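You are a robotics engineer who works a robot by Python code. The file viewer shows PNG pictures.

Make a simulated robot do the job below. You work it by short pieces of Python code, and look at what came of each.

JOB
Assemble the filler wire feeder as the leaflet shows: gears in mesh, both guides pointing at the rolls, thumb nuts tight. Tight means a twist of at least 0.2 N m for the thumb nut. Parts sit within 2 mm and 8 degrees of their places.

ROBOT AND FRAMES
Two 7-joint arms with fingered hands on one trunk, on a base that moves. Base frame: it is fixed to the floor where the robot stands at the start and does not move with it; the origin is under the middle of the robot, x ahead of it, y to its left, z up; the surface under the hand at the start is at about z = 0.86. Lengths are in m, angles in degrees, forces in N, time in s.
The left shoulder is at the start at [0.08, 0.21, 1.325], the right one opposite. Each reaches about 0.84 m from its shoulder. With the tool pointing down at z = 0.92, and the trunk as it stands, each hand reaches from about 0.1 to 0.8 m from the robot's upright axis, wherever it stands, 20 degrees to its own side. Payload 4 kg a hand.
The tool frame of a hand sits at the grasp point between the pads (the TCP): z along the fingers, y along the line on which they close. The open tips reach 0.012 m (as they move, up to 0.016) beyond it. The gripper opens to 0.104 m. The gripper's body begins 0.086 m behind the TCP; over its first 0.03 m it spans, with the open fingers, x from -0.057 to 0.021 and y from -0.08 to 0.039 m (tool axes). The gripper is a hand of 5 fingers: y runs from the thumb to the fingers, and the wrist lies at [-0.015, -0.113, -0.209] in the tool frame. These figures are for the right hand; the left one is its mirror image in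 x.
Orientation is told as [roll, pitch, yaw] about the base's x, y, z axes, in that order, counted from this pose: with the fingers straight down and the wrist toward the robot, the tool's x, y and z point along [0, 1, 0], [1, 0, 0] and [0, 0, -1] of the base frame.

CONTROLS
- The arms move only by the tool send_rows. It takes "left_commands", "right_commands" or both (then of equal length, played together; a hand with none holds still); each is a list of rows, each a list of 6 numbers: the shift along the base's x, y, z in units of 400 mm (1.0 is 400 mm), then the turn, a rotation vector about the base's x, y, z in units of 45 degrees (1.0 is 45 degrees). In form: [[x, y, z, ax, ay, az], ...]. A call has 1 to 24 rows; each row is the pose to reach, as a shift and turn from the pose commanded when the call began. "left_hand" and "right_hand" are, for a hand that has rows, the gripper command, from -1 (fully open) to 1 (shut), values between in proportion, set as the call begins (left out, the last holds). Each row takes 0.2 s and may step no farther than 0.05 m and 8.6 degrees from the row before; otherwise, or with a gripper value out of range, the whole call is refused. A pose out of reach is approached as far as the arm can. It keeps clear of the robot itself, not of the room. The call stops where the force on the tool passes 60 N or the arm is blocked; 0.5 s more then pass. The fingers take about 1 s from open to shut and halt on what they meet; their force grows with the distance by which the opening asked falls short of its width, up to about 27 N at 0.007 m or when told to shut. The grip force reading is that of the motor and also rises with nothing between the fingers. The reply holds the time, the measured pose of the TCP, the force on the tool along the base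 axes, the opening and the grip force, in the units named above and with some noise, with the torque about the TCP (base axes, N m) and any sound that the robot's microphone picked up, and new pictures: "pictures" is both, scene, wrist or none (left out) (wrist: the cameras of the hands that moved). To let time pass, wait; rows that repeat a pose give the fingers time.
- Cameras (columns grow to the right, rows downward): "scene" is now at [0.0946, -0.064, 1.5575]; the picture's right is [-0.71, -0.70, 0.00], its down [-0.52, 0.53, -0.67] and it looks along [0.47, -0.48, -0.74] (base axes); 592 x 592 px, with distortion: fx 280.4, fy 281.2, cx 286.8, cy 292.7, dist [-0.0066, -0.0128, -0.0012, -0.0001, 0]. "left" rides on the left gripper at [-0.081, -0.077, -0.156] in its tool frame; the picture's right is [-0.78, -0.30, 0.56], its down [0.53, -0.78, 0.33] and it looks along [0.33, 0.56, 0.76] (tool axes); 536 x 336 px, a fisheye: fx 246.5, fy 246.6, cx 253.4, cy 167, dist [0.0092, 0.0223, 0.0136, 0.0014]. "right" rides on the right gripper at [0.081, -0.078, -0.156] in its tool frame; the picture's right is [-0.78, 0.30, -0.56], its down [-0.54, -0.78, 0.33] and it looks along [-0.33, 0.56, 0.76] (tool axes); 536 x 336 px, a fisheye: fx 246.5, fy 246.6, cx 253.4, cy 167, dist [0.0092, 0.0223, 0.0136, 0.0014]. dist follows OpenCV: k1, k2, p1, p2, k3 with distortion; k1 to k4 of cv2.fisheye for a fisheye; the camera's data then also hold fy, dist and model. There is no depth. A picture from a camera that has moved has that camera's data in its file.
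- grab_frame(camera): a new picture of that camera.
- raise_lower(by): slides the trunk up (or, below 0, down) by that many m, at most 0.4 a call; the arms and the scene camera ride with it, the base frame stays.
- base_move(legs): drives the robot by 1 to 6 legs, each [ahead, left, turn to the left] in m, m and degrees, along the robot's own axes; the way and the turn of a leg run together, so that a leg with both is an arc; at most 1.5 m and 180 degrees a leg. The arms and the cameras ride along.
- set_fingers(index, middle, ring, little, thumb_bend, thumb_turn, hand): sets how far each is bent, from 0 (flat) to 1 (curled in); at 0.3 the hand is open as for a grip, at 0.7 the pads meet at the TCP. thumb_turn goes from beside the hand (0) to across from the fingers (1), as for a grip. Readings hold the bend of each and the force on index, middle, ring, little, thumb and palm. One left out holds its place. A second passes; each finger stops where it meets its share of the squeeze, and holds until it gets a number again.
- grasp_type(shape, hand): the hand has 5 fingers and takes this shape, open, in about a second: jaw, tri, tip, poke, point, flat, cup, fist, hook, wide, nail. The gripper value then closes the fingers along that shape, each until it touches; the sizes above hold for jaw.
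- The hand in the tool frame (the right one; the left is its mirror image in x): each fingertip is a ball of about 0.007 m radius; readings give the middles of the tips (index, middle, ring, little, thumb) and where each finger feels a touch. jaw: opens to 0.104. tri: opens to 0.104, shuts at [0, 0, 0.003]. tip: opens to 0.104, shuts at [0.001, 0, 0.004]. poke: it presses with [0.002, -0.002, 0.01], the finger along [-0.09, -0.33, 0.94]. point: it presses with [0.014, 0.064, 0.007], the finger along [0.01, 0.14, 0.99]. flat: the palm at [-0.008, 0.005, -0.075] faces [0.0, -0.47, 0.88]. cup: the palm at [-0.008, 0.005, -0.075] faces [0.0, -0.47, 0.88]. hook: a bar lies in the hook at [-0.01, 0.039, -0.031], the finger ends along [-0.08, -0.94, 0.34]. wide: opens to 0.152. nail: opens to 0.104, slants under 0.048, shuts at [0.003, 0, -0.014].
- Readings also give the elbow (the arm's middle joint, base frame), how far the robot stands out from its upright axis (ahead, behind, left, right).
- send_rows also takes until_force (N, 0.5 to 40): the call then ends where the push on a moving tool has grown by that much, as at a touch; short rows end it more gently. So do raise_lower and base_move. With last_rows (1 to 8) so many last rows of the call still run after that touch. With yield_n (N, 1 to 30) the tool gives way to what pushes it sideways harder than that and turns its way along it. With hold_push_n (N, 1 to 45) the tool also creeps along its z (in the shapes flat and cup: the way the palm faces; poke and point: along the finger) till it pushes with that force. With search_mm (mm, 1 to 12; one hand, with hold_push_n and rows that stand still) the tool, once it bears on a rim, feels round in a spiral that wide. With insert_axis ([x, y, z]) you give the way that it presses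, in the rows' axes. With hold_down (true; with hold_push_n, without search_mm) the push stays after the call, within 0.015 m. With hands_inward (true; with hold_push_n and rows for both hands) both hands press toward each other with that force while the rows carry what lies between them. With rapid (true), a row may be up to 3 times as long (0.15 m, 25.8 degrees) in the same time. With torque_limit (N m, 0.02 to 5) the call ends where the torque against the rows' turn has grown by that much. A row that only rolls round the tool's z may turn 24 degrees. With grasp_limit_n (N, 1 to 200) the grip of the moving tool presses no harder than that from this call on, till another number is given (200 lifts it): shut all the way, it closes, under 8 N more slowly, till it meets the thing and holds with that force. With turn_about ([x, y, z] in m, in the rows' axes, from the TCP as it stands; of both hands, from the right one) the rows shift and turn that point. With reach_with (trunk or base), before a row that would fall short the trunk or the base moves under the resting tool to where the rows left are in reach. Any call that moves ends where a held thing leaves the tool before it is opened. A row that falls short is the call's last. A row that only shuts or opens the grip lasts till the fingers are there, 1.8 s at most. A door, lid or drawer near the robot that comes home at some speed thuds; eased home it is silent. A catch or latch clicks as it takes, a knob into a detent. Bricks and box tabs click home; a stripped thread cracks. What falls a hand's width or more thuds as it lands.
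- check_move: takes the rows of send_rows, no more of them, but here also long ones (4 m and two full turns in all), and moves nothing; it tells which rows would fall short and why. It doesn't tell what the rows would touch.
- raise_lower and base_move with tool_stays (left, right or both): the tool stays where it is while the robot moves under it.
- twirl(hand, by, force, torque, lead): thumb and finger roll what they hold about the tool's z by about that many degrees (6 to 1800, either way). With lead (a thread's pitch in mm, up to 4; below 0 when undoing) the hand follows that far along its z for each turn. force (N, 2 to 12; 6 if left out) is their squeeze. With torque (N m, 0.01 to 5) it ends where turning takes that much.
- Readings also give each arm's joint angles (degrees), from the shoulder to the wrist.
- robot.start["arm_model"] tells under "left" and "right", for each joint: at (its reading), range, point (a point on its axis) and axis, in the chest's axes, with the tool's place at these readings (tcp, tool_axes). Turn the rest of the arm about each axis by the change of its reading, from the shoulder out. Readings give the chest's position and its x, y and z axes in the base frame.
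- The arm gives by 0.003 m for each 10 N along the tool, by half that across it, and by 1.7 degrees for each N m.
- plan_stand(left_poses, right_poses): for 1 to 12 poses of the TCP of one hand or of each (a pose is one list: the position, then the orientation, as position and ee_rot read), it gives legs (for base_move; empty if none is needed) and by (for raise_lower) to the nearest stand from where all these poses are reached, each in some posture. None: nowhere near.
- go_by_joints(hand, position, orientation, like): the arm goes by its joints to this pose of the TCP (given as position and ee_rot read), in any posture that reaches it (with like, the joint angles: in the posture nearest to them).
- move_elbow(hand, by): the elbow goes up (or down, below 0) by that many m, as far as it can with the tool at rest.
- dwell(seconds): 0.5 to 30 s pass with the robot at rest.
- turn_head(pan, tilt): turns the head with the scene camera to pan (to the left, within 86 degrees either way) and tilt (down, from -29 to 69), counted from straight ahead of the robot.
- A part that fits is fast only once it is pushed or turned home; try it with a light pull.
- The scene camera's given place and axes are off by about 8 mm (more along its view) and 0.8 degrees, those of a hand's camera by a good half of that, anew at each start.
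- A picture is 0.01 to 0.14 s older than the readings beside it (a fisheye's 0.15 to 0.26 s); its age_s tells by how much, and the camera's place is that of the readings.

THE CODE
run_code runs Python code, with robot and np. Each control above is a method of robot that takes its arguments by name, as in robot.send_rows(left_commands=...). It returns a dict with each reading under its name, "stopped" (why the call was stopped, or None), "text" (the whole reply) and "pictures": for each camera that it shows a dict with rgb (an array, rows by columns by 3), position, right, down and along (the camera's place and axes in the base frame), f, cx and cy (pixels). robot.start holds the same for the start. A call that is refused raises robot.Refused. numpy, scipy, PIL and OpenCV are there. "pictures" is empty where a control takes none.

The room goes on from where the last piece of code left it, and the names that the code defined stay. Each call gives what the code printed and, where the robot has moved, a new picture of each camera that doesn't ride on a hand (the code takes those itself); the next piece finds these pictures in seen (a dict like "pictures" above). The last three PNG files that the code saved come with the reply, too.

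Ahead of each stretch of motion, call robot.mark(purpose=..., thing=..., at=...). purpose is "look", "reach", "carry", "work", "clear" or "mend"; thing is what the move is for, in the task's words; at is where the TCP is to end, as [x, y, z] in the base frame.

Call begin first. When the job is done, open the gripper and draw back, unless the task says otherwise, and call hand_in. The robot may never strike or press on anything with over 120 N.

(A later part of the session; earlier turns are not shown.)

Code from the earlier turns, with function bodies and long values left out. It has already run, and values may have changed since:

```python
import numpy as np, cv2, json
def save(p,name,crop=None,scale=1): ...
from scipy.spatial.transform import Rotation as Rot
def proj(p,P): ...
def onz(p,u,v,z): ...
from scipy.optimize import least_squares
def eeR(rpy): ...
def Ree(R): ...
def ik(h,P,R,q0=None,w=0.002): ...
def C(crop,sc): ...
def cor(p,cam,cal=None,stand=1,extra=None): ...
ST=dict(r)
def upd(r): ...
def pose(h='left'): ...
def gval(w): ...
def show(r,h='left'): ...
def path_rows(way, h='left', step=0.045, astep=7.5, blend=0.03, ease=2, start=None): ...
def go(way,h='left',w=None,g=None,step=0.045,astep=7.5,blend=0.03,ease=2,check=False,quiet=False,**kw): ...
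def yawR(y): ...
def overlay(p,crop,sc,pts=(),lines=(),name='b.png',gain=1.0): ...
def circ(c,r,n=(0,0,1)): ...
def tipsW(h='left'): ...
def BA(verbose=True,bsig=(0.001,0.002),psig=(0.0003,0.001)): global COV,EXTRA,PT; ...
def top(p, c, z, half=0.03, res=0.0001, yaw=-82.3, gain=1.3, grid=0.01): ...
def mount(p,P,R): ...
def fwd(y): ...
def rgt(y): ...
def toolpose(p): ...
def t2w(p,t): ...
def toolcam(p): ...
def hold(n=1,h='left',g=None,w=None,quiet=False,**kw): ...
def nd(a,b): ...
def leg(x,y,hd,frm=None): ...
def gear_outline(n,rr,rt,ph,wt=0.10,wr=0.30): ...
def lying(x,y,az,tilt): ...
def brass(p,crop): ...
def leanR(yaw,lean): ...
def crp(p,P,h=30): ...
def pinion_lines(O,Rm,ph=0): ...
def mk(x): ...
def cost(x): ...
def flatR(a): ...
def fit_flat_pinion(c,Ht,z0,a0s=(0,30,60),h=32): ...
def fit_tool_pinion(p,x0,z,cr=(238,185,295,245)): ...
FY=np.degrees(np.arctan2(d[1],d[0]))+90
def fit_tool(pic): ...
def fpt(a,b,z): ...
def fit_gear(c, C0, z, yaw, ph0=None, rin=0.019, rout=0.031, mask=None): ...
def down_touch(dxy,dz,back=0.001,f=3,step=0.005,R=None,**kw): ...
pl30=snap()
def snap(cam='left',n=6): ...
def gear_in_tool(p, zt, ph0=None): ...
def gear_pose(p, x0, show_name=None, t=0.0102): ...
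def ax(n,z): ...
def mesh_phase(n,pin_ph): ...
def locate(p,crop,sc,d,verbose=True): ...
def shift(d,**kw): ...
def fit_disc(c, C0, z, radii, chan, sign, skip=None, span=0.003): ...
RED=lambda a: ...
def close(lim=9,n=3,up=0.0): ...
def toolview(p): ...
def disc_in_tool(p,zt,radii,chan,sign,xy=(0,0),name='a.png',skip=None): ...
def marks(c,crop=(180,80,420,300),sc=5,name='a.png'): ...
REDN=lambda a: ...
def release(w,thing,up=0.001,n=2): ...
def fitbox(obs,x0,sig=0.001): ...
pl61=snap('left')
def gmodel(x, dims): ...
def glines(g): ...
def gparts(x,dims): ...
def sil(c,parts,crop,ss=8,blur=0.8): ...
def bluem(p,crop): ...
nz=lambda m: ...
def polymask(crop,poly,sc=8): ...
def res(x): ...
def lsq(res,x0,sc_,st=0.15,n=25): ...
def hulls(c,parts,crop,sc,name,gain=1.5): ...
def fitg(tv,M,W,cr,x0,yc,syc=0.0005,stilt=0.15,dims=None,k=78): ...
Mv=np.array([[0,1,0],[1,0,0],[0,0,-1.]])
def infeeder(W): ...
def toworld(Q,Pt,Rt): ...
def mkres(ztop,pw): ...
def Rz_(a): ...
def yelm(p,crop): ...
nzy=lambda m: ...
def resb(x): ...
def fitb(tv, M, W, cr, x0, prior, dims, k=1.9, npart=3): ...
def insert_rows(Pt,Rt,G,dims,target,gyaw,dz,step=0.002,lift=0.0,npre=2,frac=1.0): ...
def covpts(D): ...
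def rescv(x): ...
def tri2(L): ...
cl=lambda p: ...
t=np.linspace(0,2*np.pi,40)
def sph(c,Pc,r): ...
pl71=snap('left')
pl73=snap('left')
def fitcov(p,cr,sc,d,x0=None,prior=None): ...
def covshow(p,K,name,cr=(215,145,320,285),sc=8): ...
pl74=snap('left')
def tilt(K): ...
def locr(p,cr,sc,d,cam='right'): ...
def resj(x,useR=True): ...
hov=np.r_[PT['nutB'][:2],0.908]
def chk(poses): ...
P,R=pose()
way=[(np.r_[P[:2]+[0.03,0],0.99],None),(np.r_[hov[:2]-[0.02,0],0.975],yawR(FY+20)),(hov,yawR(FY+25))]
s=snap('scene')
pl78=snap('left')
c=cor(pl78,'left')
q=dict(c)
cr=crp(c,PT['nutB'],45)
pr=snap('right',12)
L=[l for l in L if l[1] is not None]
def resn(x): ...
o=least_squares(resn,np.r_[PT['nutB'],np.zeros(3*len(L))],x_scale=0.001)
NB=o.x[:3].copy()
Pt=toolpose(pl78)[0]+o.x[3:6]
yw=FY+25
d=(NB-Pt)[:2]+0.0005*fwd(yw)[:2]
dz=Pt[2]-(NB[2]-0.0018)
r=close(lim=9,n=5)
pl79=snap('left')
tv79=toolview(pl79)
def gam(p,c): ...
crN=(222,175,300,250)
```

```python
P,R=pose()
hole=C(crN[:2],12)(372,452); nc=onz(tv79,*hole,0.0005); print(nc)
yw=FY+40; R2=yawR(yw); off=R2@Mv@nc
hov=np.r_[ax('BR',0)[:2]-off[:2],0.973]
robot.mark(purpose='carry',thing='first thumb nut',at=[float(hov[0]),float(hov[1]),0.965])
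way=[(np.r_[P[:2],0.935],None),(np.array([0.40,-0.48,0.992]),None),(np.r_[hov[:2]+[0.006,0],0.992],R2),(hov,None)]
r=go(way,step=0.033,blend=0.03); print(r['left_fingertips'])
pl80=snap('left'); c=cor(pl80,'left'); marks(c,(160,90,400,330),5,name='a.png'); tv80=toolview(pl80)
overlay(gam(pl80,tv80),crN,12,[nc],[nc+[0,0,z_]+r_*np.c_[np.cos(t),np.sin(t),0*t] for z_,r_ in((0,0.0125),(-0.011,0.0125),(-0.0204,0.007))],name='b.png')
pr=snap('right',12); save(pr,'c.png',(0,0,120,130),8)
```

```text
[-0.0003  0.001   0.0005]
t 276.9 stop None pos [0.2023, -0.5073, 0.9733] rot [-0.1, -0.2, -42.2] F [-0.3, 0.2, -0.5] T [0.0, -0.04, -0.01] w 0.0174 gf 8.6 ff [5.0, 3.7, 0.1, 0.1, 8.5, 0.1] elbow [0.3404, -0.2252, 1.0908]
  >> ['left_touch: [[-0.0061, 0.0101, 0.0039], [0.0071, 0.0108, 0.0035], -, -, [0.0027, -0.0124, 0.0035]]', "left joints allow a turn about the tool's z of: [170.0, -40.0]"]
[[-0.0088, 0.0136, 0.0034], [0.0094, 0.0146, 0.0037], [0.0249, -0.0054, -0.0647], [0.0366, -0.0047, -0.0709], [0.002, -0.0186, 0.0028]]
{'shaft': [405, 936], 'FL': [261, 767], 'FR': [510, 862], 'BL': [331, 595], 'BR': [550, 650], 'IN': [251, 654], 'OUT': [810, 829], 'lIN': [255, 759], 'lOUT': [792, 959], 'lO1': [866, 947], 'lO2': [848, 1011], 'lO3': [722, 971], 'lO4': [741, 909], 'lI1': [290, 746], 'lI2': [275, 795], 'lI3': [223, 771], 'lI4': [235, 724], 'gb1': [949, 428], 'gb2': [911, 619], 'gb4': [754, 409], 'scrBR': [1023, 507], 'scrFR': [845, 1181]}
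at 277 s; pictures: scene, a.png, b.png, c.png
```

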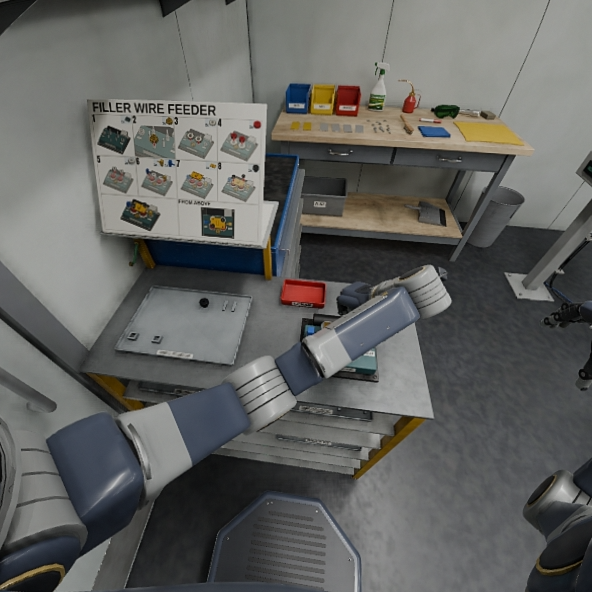

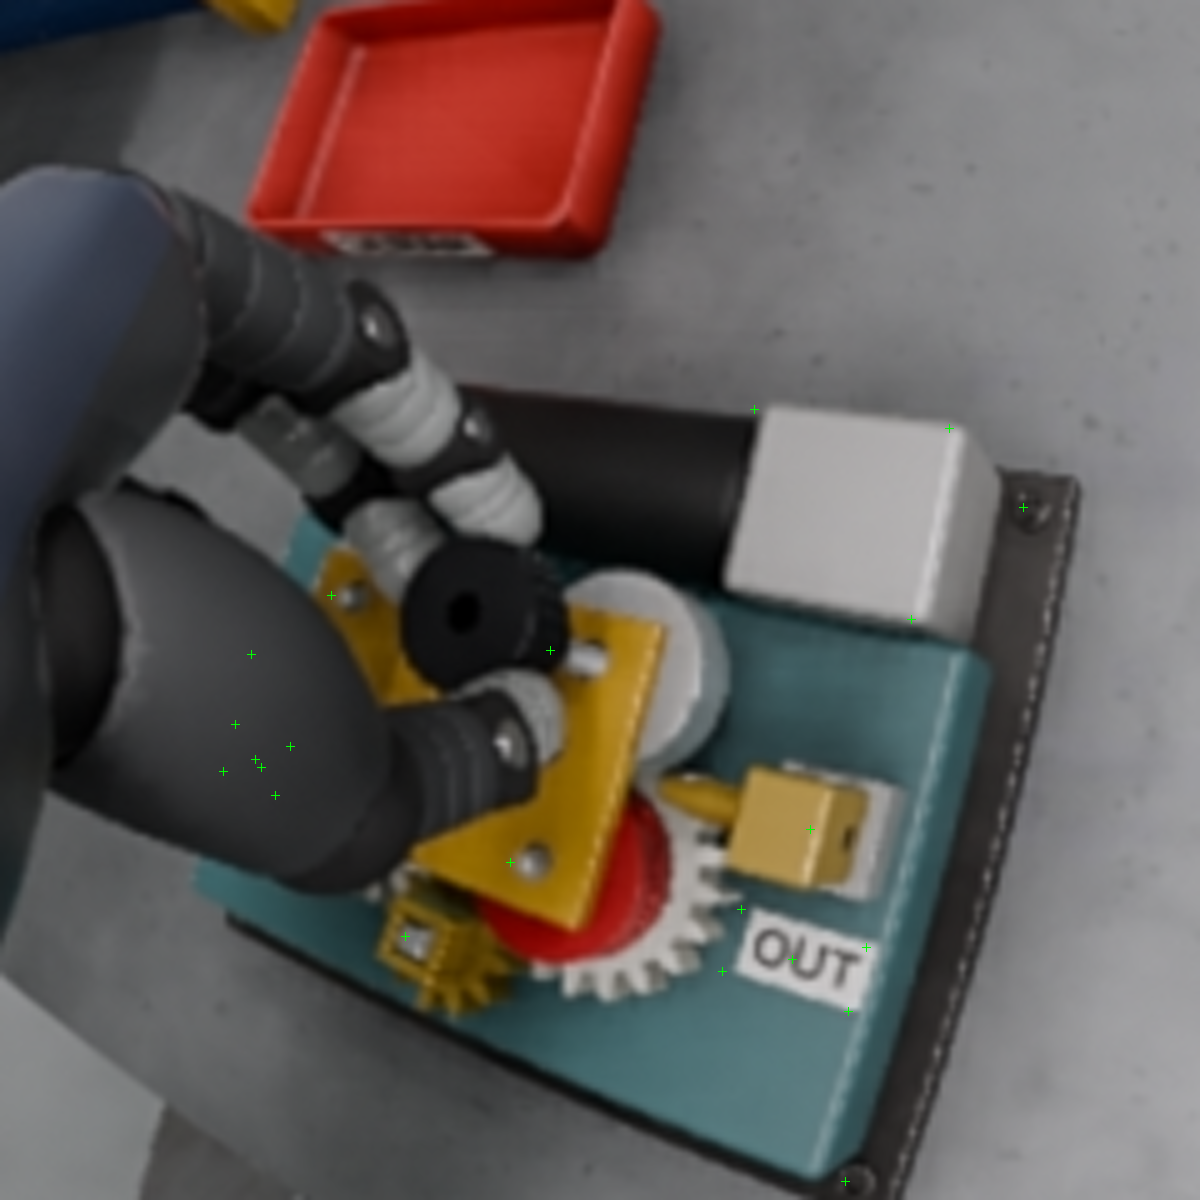

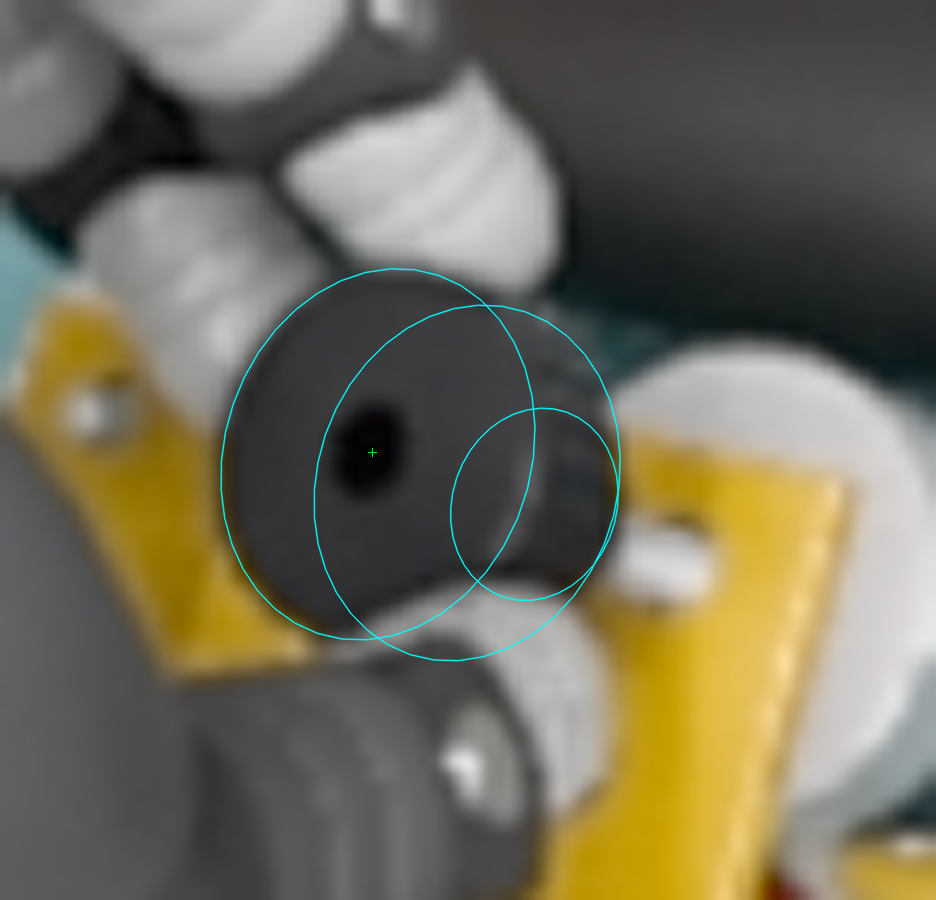

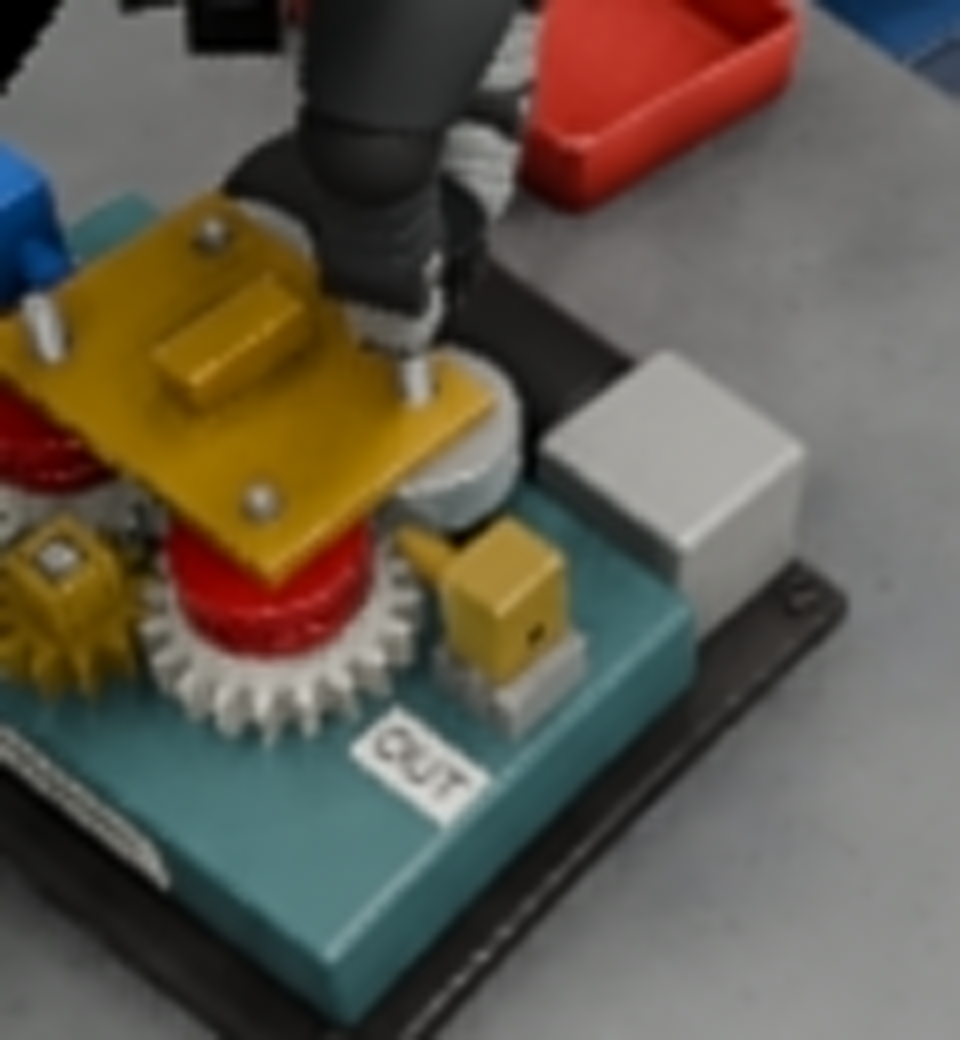

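```python
r=upd(robot.dwell(seconds=0.5))
pl81=snap('left'); tv81=toolview(pl81)
a_=np.asarray(pl80['rgb'],np.float32).mean(2)[150:330,290:400]; b_=np.asarray(pl81['rgb'],np.float32).mean(2)[150:330,290:400]
print('image shift',cv2.phaseCorrelate(a_,b_,cv2.createHanningWindow(a_.shape[::-1],cv2.CV_32F)))
Pt,Rt,cc=locate(pl81,(160,90),5,{'shaft':(416,939),'lO1':(877,946),'lO2':(859,1010),'lO3':(734,972),'lO4':(752,909),'gb1':(962,426),'gb4':(766,405),'scrBR':(1031,508),'scrFR':(855,1181)})
print(Pt,Ree(Rt),r['left_position'])
def darkc(p,uv,rad=5):
    g=np.asarray(p['rgb'],float).mean(2); u,v=uv
    for i in range(4):
        yy,xx=np.mgrid[int(v)-8:int(v)+9,int(u)-8:int(u)+9]; w=g[yy,xx]; rr=np.hypot(xx-u,yy-v)
        bg=np.median(w[(rr>rad+0.5)&(rr<rad+2.5)]); ww=np.clip(bg-w,0,None)*(rr<rad+0.5); u,v=(ww*xx).sum()/ww.sum(),(ww*yy).sum()/ww.sum()
    return np.array([u,v])
for p,tv in ((pl79,tv79),(pl81,tv81)):
    uv=darkc(p,hole); print(uv.round(2),[(onz(tv,*uv,z_)*1000).round(1).tolist() for z_ in (0,0.0005,0.0015)])
nc=onz(tv81,*uv,0.0007)
nb=toworld(nc-[0,0,0.0205],Pt,Rt)[0]; print('neck bottom vs stud tip',(infeeder(nb)-infeeder(ax('BR',0.9455))).round(1))
overlay(gam(pl81,cc),(215,190,300,280),10,[ax('BR',0.9455),ax('FR',0.938),ax('BL',0.938)],[ax(k,z_)+r_*np.c_[np.cos(t),np.sin(t),0*t] for k in('BR','FR','BL') for z_,r_ in((0.9335,0.0035),)]+[ax('BR',0.9455)+0.003*np.c_[np.cos(t),np.sin(t),0*t]],name='a.png')
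```

```text
image shift ((-1.8495795372877524, -0.2149485501055466), 0.9472128189051593)
locate shift [2.3 0.9 0.6] [-0.02 -0.01  0.03] rms 0.27
[ 0.2029 -0.5059  0.9731] [ -0.2001  -0.1468 -42.2035] [0.202, -0.5073, 0.9731]
[252.49 212.27] [[-0.1, 1.3, 0.0], [-0.3, 1.0, 0.5], [-0.8, 0.5, 1.5]]
[251.58 213.08] [[-0.3, 2.3, 0.0], [-0.5, 2.0, 0.5], [-1.0, 1.5, 1.5]]
neck bottom vs stud tip [[-2.   0.4  7.8]]
at 277 s; pictures: scene, a.png
```

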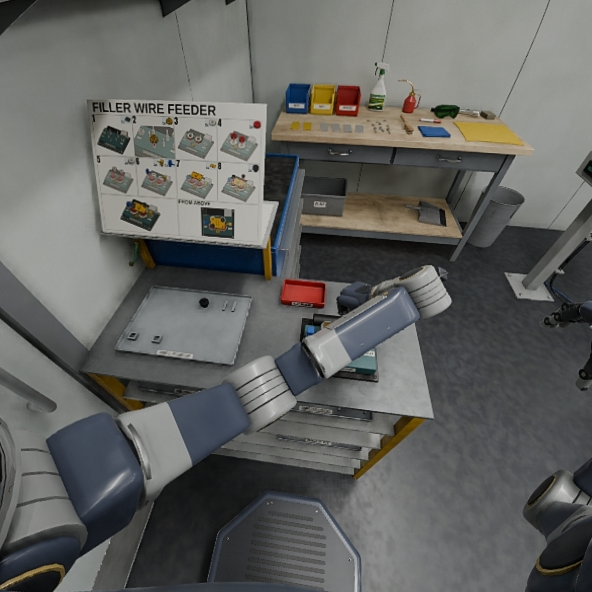

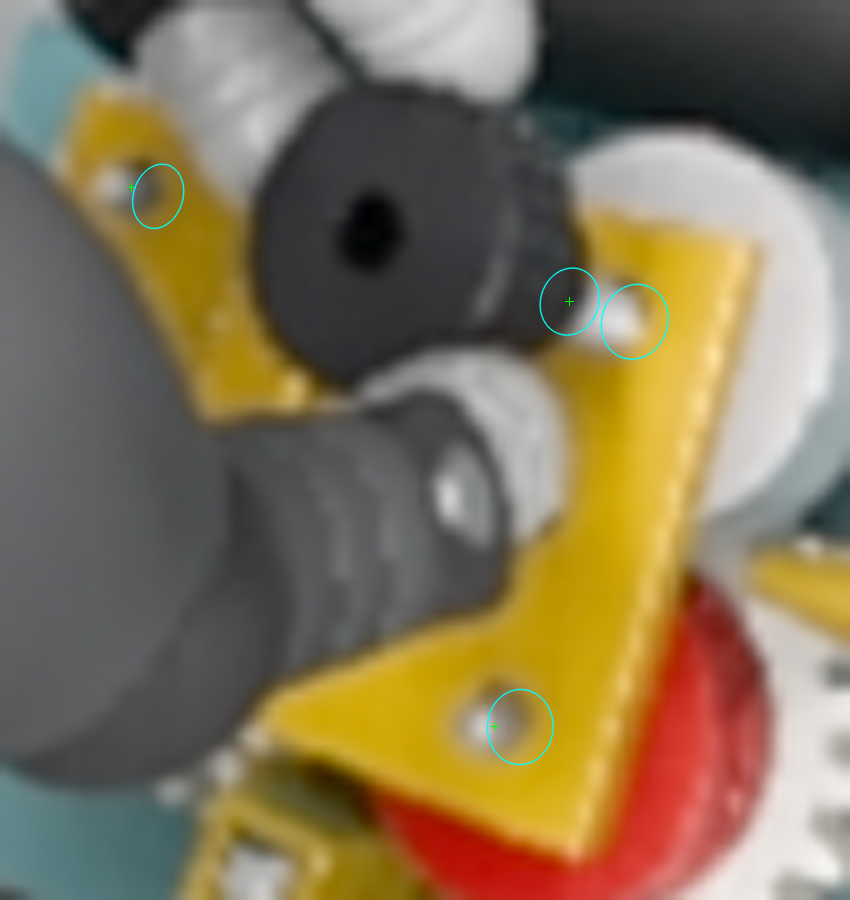

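```python
marks(cor(pl81,'left'),(160,90,400,330),5,name='a.png')
overlay(gam(pl81,tv81),crN,12,[nc],[nc+[0,0,z_]+r_*np.c_[np.cos(t),np.sin(t),0*t] for z_,r_ in((0,0.0125),(-0.011,0.0125))],name='b.png')
```

```text
{'shaft': [404, 936], 'FL': [259, 767], 'FR': [509, 862], 'BL': [329, 595], 'BR': [549, 649], 'IN': [250, 654], 'OUT': [808, 828], 'lIN': [254, 759], 'lOUT': [791, 958], 'lO1': [865, 947], 'lO2': [846, 1010], 'lO3': [721, 971], 'lO4': [740, 909], 'lI1': [289, 746], 'lI2': [274, 795], 'lI3': [221, 771], 'lI4': [234, 724], 'gb1': [947, 427], 'gb2': [909, 618], 'gb4': [752, 409], 'scrBR': [1021, 506], 'scrFR': [843, 1180]}
at 277 s; pictures: a.png, b.png
```

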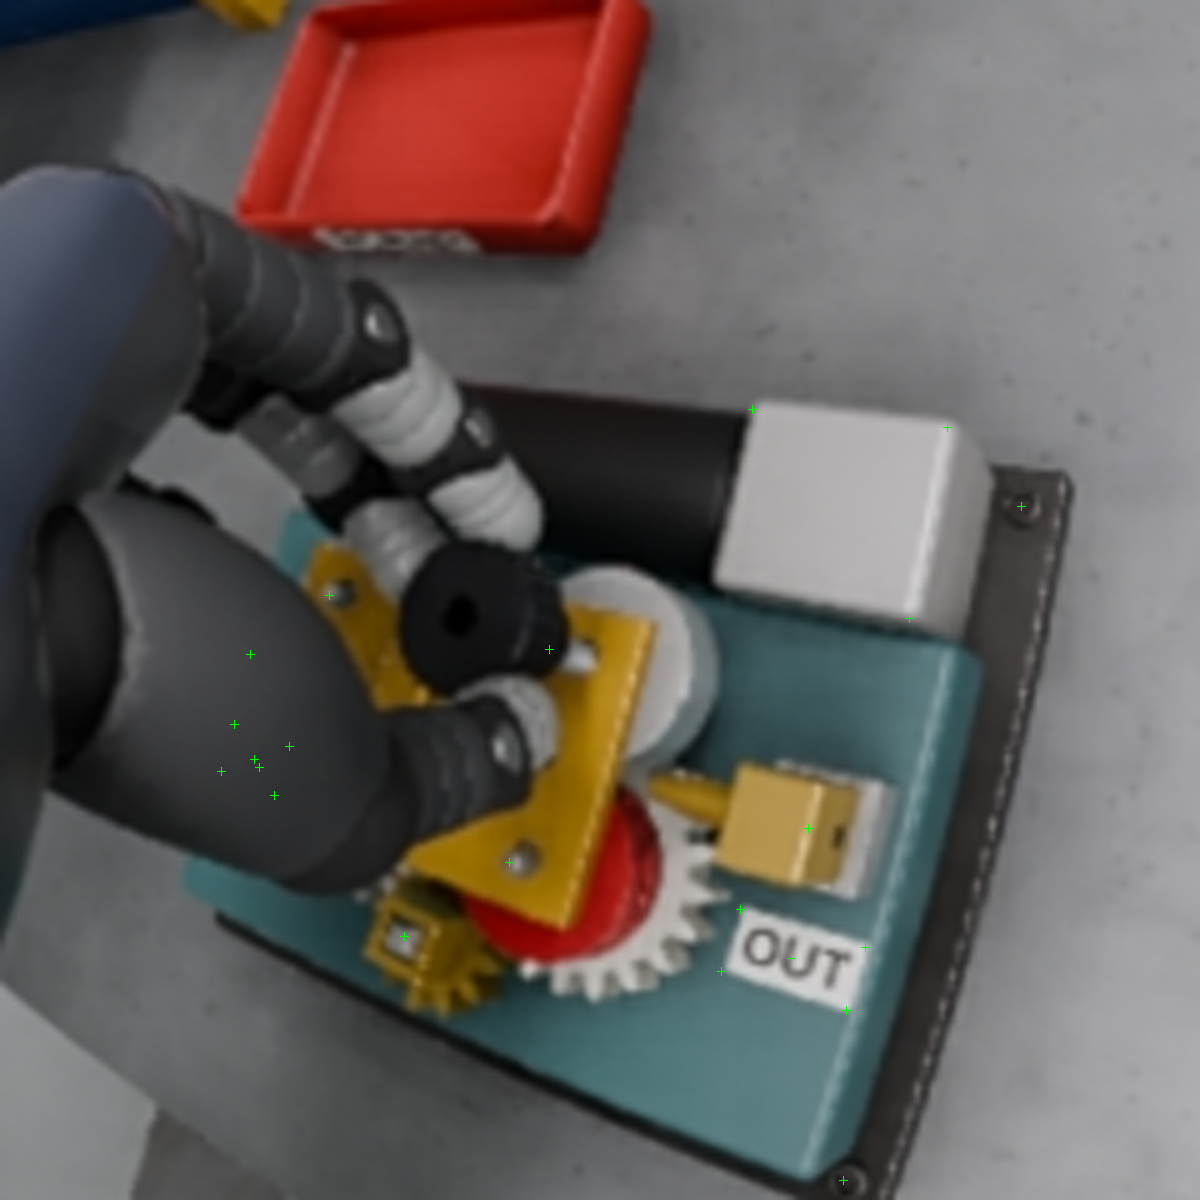

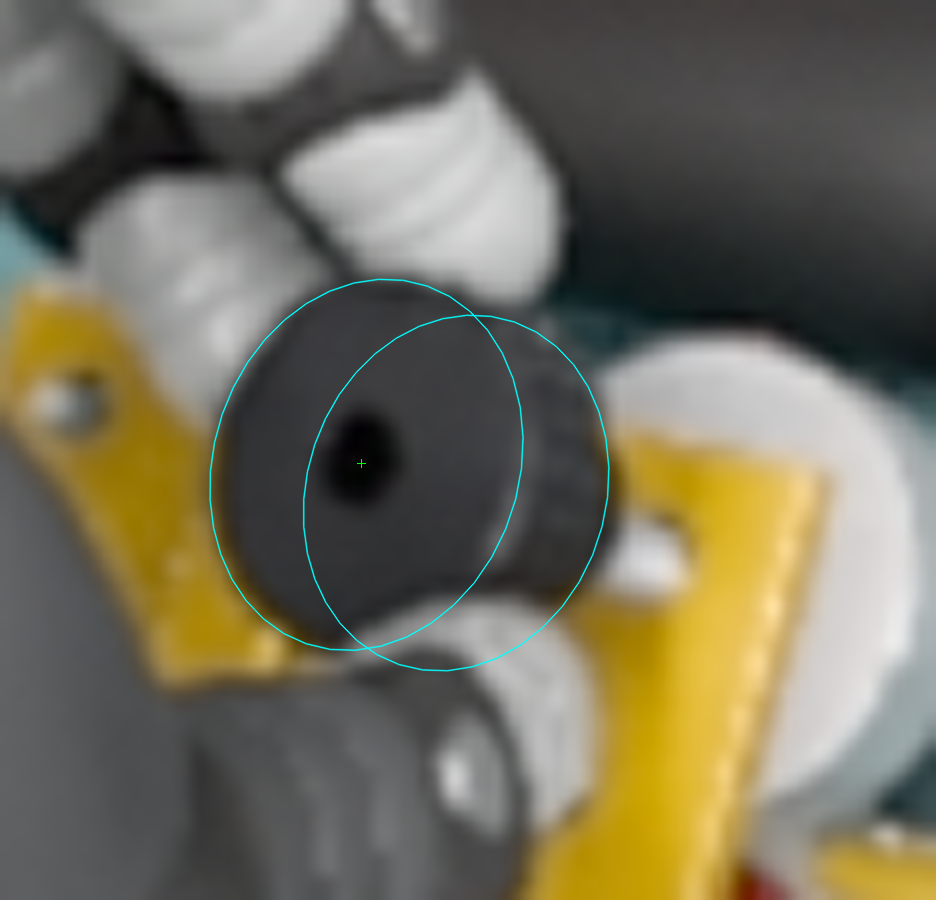

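```python
Pt,Rt,cc=locate(pl81,(160,90),5,{'shaft':(405,937),'lO1':(867,946),'lO2':(849,1010),'lO3':(723,972),'lO4':(742,908),'gb1':(953,423),'gb4':(757,402),'scrBR':(1022,508),'scrFR':(845,1181)})
print(Pt,Ree(Rt))
nb=toworld(nc-[0,0,0.0205],Pt,Rt)[0]; e=(infeeder(nb)-infeeder(ax('BR',0.9455)))[0]; print('neck bottom vs stud tip',e.round(1))
overlay(gam(pl81,cc),(215,190,300,280),10,[ax('BR',0.9455),ax('FR',0.938),ax('BL',0.938)],[ax(k,z_)+r_*np.c_[np.cos(t),np.sin(t),0*t] for k in('BR','FR','BL') for z_,r_ in((0.9335,0.0035),)]+[ax('BR',0.9455)+0.003*np.c_[np.cos(t),np.sin(t),0*t]],name='c.png')
if np.hypot(*e[:2])<3:
    d=(ax('BR',0.9455)-nb)[:2]
    r=down_touch(d,0.016,back=0,f=2.5,step=0.0018)
    r=upd(robot.dwell(seconds=0.5)); show(r); print(r['left_fingertips'])
    pl82=snap('left'); tv82=toolview(pl82); marks(cor(pl82,'left'),(160,90,400,330),5,name='a.png')
    overlay(gam(pl82,tv82),crN,12,[nc],[nc+[0,0,z_]+r_*np.c_[np.cos(t),np.sin(t),0*t] for z_,r_ in((0,0.0125),(-0.011,0.0125))],name='b.png')
```

```text
locate shift [ 0.8  0.6 -0.9] [-0.06  0.02  0.06] rms 0.36
[ 0.2014 -0.5063  0.9716] [ -0.247   -0.1521 -42.1649]
neck bottom vs stud tip [-0.5  0.5  6.3]
t 280.1 stop stopped in row 9 (left hand): the force on the tool changed by as much as was asked; the commanded pose now lies on the row's line, as far along as the tool got pos [0.2022, -0.5065, 0.9578] rot [-0.1, -0.2, -42.1] F [0.2, 0.0, -0.1] T [0.0, 0.03, -0.01] w 0.0169 gf 8.8 ff [4.8, 4.2, 0.0, 0.0, 8.2, 0.0] elbow [0.3438, -0.2209, 1.0862]
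  >> ['left_touch: [[-0.0066, 0.0098, 0.0045], [0.0066, 0.0103, 0.0048], -, -, [0.0019, -0.0129, 0.0035]]', "left joints allow a turn about the tool's z of: [170.0, -30.0]", "stopped in row 9 (left hand): the force on the tool changed by as much as was asked; the commanded pose now lies on the row's line, as far along as the tool got"]
t 280.6 stop None pos [0.2022, -0.5065, 0.9578] rot [-0.1, -0.2, -42.1] F [1.1, 1.2, 0.9] T [0.01, 0.02, 0.0] w 0.0169 gf 8.8 ff [4.7, 4.2, 0.0, 0.0, 8.2, 0.0] elbow [0.3438, -0.2209, 1.0862]
  >> ['left_mean force: [0.84, 0.89, 0.25]', 'left_touch: [[-0.0075, 0.0099, 0.0046], [0.0065, 0.0097, 0.0044], -, -, [0.0002, -0.0124, 0.0024]]', 'right_mean force: [-0.16, 0.28, -0.01]']
[[-0.0088, 0.0136, 0.0034], [0.0094, 0.0146, 0.0037], [0.0249, -0.0054, -0.0647], [0.0366, -0.0047, -0.0709], [0.0008, -0.0189, 0.0031]]
{'shaft': [365, 929], 'FL': [214, 751], 'FR': [470, 851], 'BL': [288, 571], 'BR': [511, 626], 'IN': [212, 636], 'OUT': [788, 817], 'lIN': [218, 745], 'lOUT': [770, 955], 'lO1': [848, 943], 'lO2': [829, 1010], 'lO3': [697, 968], 'lO4': [717, 902], 'lI1': [253, 731], 'lI2': [238, 782], 'lI3': [185, 758], 'lI4': [198, 709], 'gb1': [935, 393], 'gb2': [895, 594], 'gb4': [729, 375], 'scrBR': [1015, 479], 'scrFR': [827, 1188]}
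at 281 s; pictures: scene, c.png, a.png, b.png
```

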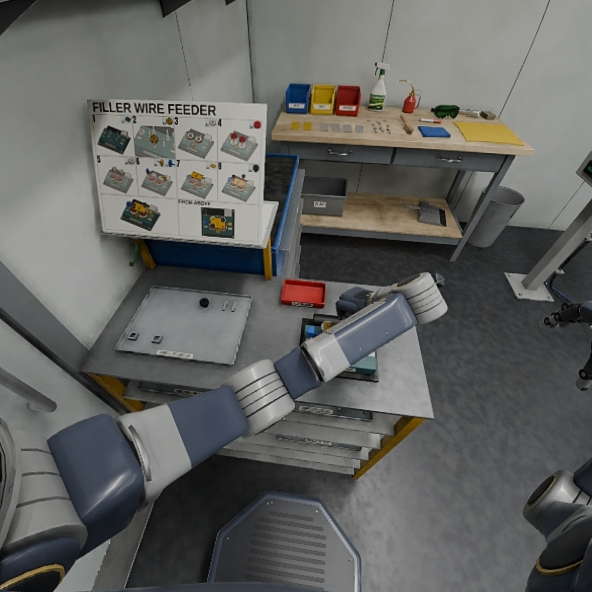

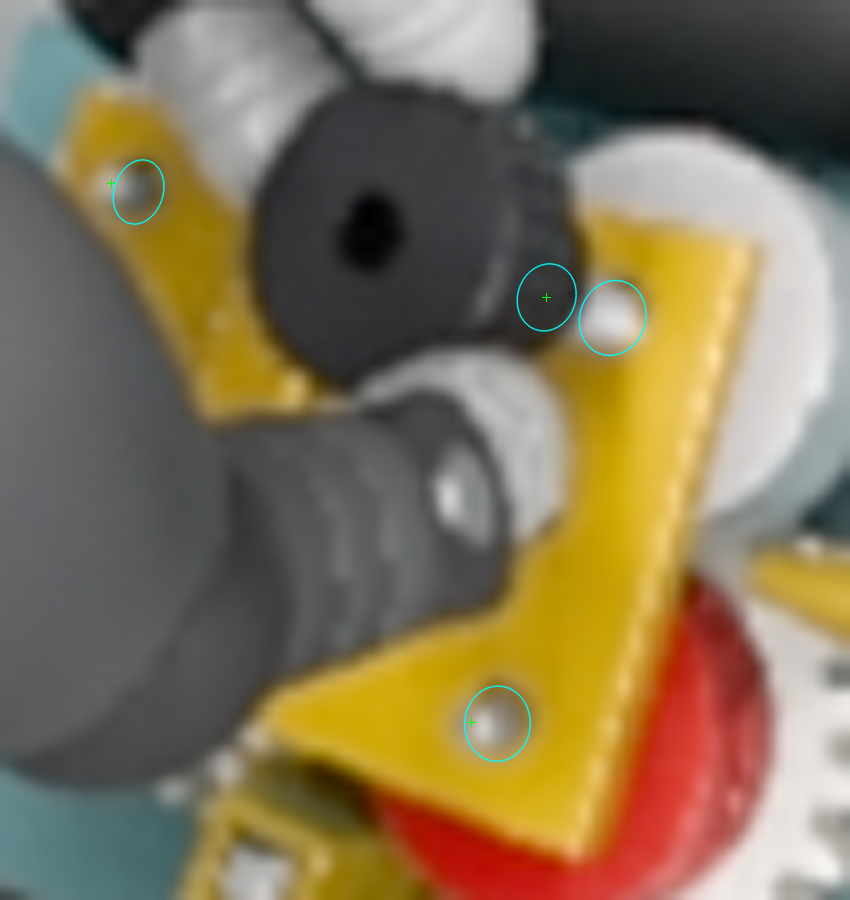

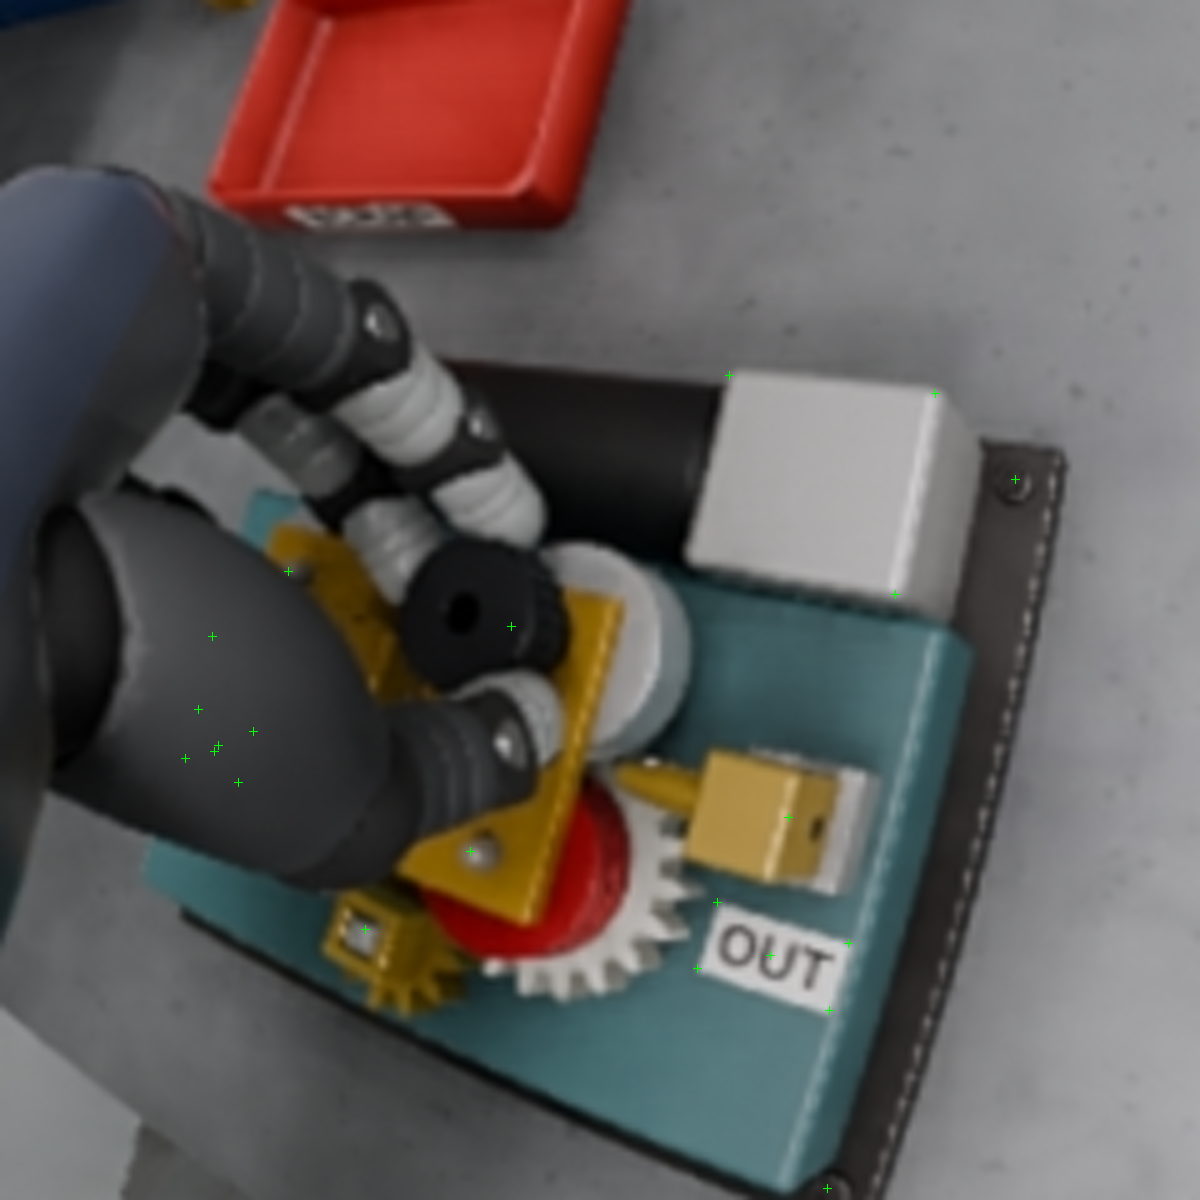

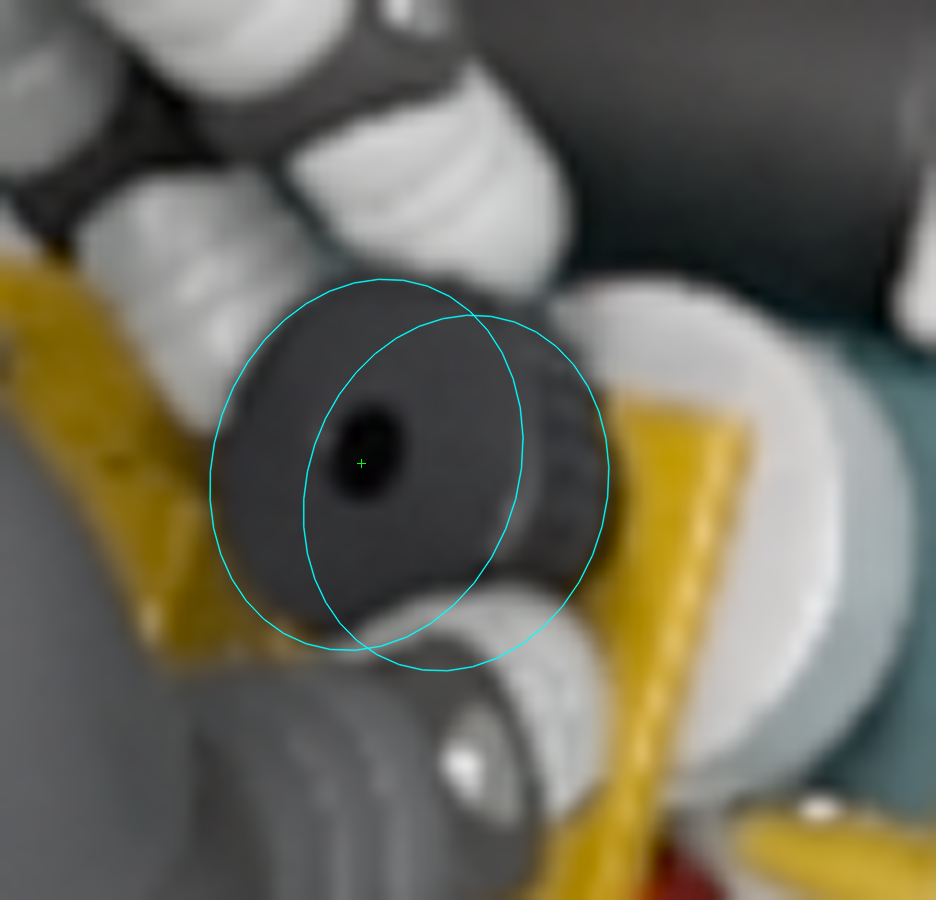

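```python
Pt,Rt,cc=locate(pl82,(160,90),5,{'shaft':(362,933),'lO1':(848,943),'lO2':(829,1010),'lO3':(697,969),'lO4':(718,903),'gb1':(938,390),'gb4':(734,371),'scrBR':(1014,483)})
print(Pt); uv=darkc(pl82,hole); 
def nut_h(c,uv,k):
    o=least_squares(lambda z:proj(c,ax(k,z[0]))[0]-uv,[0.958],x_scale=0.001); return o.x[0],o.fun.round(2)
print(uv,nut_h(cc,uv,'BR'))
ta=ax('BR',Pt[2])-Pt; print(ta)
robot.mark(purpose='work',thing='first thumb nut',at=[float(v) for v in ax('BR',0.954)])
angs=[-4,-11,-19,-27,-35,-43,-50,-55]
rows=[[0,0,0,0,0,a/45] for a in angs]
r=upd(robot.send_rows(left_commands=rows,hold_push_n=3,torque_limit=0.15,turn_about=[float(v) for v in ta])); print(r['text'])
r=upd(robot.dwell(seconds=0.5)); show(r)
pl83=snap('left'); tv83=toolview(pl83); marks(cor(pl83,'left'),(160,90,400,330),5,name='a.png')
overlay(gam(pl83,tv83),crN,12,[nc],[nc+[0,0,z_]+r_*np.c_[np.cos(t),np.sin(t),0*t] for z_,r_ in((0,0.0125),(-0.011,0.0125))],name='b.png')
pr=snap('right',12); save(pr,'c.png',(0,0,120,130),8)
```

```text
locate shift [ 0.5  0.2 -0.8] [-0.09  0.04  0.05] rms 0.43
[ 0.2016 -0.5048  0.9571]
[252.0724 212.4698] (np.float64(0.9586501857684214), array([ 0.2, -0.6]))
[0.     0.0007 0.    ]
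time: 282.6
left_position: [0.2019, -0.5065, 0.957]
left_ee_rot: [0.0, -0.3, -97.0]
left_contact_force: [0.0, 0.4, 3.2]
left_wrist_torque: [-0.01, -0.01, 0.04]
left_grip_width: 0.0181
left_grip_force: 8.5
left_shape: tri
left_bend: [0.65, 0.65, 1.0, 1.0, 0.61, 1.0]
left_finger forces: [6.1, 4.3, 0.0, 0.0, 9.6, 0.0]
left_fingertips: [[-0.0088, 0.0136, 0.0034], [0.0092, 0.015, 0.004], [0.0249, -0.0054, -0.0647], [0.0366, -0.0047, -0.0709], [0.0004, -0.0193, 0.0029]]
left_touch: [[-0.0068, 0.0099, 0.0035], [0.0073, 0.0107, 0.0042], -, -, [-0.0001, -0.0136, 0.0022]]
left_joint angles: [-21.2, 40.7, -27.6, 75.7, -1.8, -80.5, 32.8]
left_elbow: [0.4192, -0.1949, 1.0379]
right_position: [-0.1373, -0.4294, 1.1003]
right_ee_rot: [0.0, 0.1, -82.0]
right_contact_force: [0.3, 0.1, 0.8]
right_wrist_torque: [-0.02, -0.01, 0.03]
right_grip_width: 0.1036
right_grip_force: 0.0
right_shape: jaw
right_bend: [0.3, 0.3, 0.3, 0.3, 0.3, 0.97]
right_finger forces: [0.1, 0.1, 0.0, 0.0, 0.0, 0.0]
right_fingertips: [[0.0059, 0.0582, 0.0027], [-0.0114, 0.0593, 0.0044], [-0.0283, 0.0588, 0.0], [-0.0432, 0.0577, -0.0193], [0.0001, -0.0589, 0.0017]]
right_joint angles: [59.2, 42.8, -14.3, 108.7, 39.8, -115.1, -17.5]
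right_elbow: [-0.1177, -0.1878, 1.0445]
left joints allow a turn about the tool's z of: [110.0, -90.0]
trunk travel left (down, up): [-0.651, 0.189]
robot x, y, heading: [0.2313, 0.0342, -81.9]
stands out: [0.587, 0.27, 0.292, 0.492]
chest position: [0.2301, 0.0314, 1.2757]
chest axes: [[0.1395, -0.9902, -0.0021], [0.9902, 0.1395, 0.0011], [-0.0008, -0.0023, 1.0]]
head pan, tilt: [7.9, 48.0]
t 283.1 stop None pos [0.2019, -0.5064, 0.957] rot [0.0, -0.3, -97.0] F [1.1, -0.6, 3.5] T [-0.01, 0.0, 0.03] w 0.0181 gf 8.7 ff [6.0, 4.3, 0.0, 0.0, 9.6, 0.0] elbow [0.4192, -0.1949, 1.0379]
  >> ['left_mean force: [0.9, -0.05, 3.27]', 'left_touch: [[-0.0068, 0.0092, 0.0039], [0.0062, 0.0099, 0.0043], -, -, [0.0002, -0.0136, 0.003]]', 'right_mean force: [-0.44, -0.08, 0.06]']
{'shaft': [658, 1050], 'FL': [384, 1034], 'FR': [657, 823], 'BL': [310, 855], 'BR': [508, 640], 'IN': [301, 1049], 'OUT': [836, 579], 'lIN': [393, 1147], 'lOUT': [947, 694], 'lO1': [979, 615], 'lO2': [1027, 666], 'lO3': [917, 772], 'lO4': [872, 718], 'lI1': [410, 1098], 'lI2': [440, 1152], 'lI3': [377, 1195], 'lI4': [348, 1143], 'gb1': [625, 289], 'gb2': [733, 398], 'gb4': [493, 433], 'scrBR': [738, 340]}
at 283 s; pictures: scene, a.png, b.png, c.png
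```

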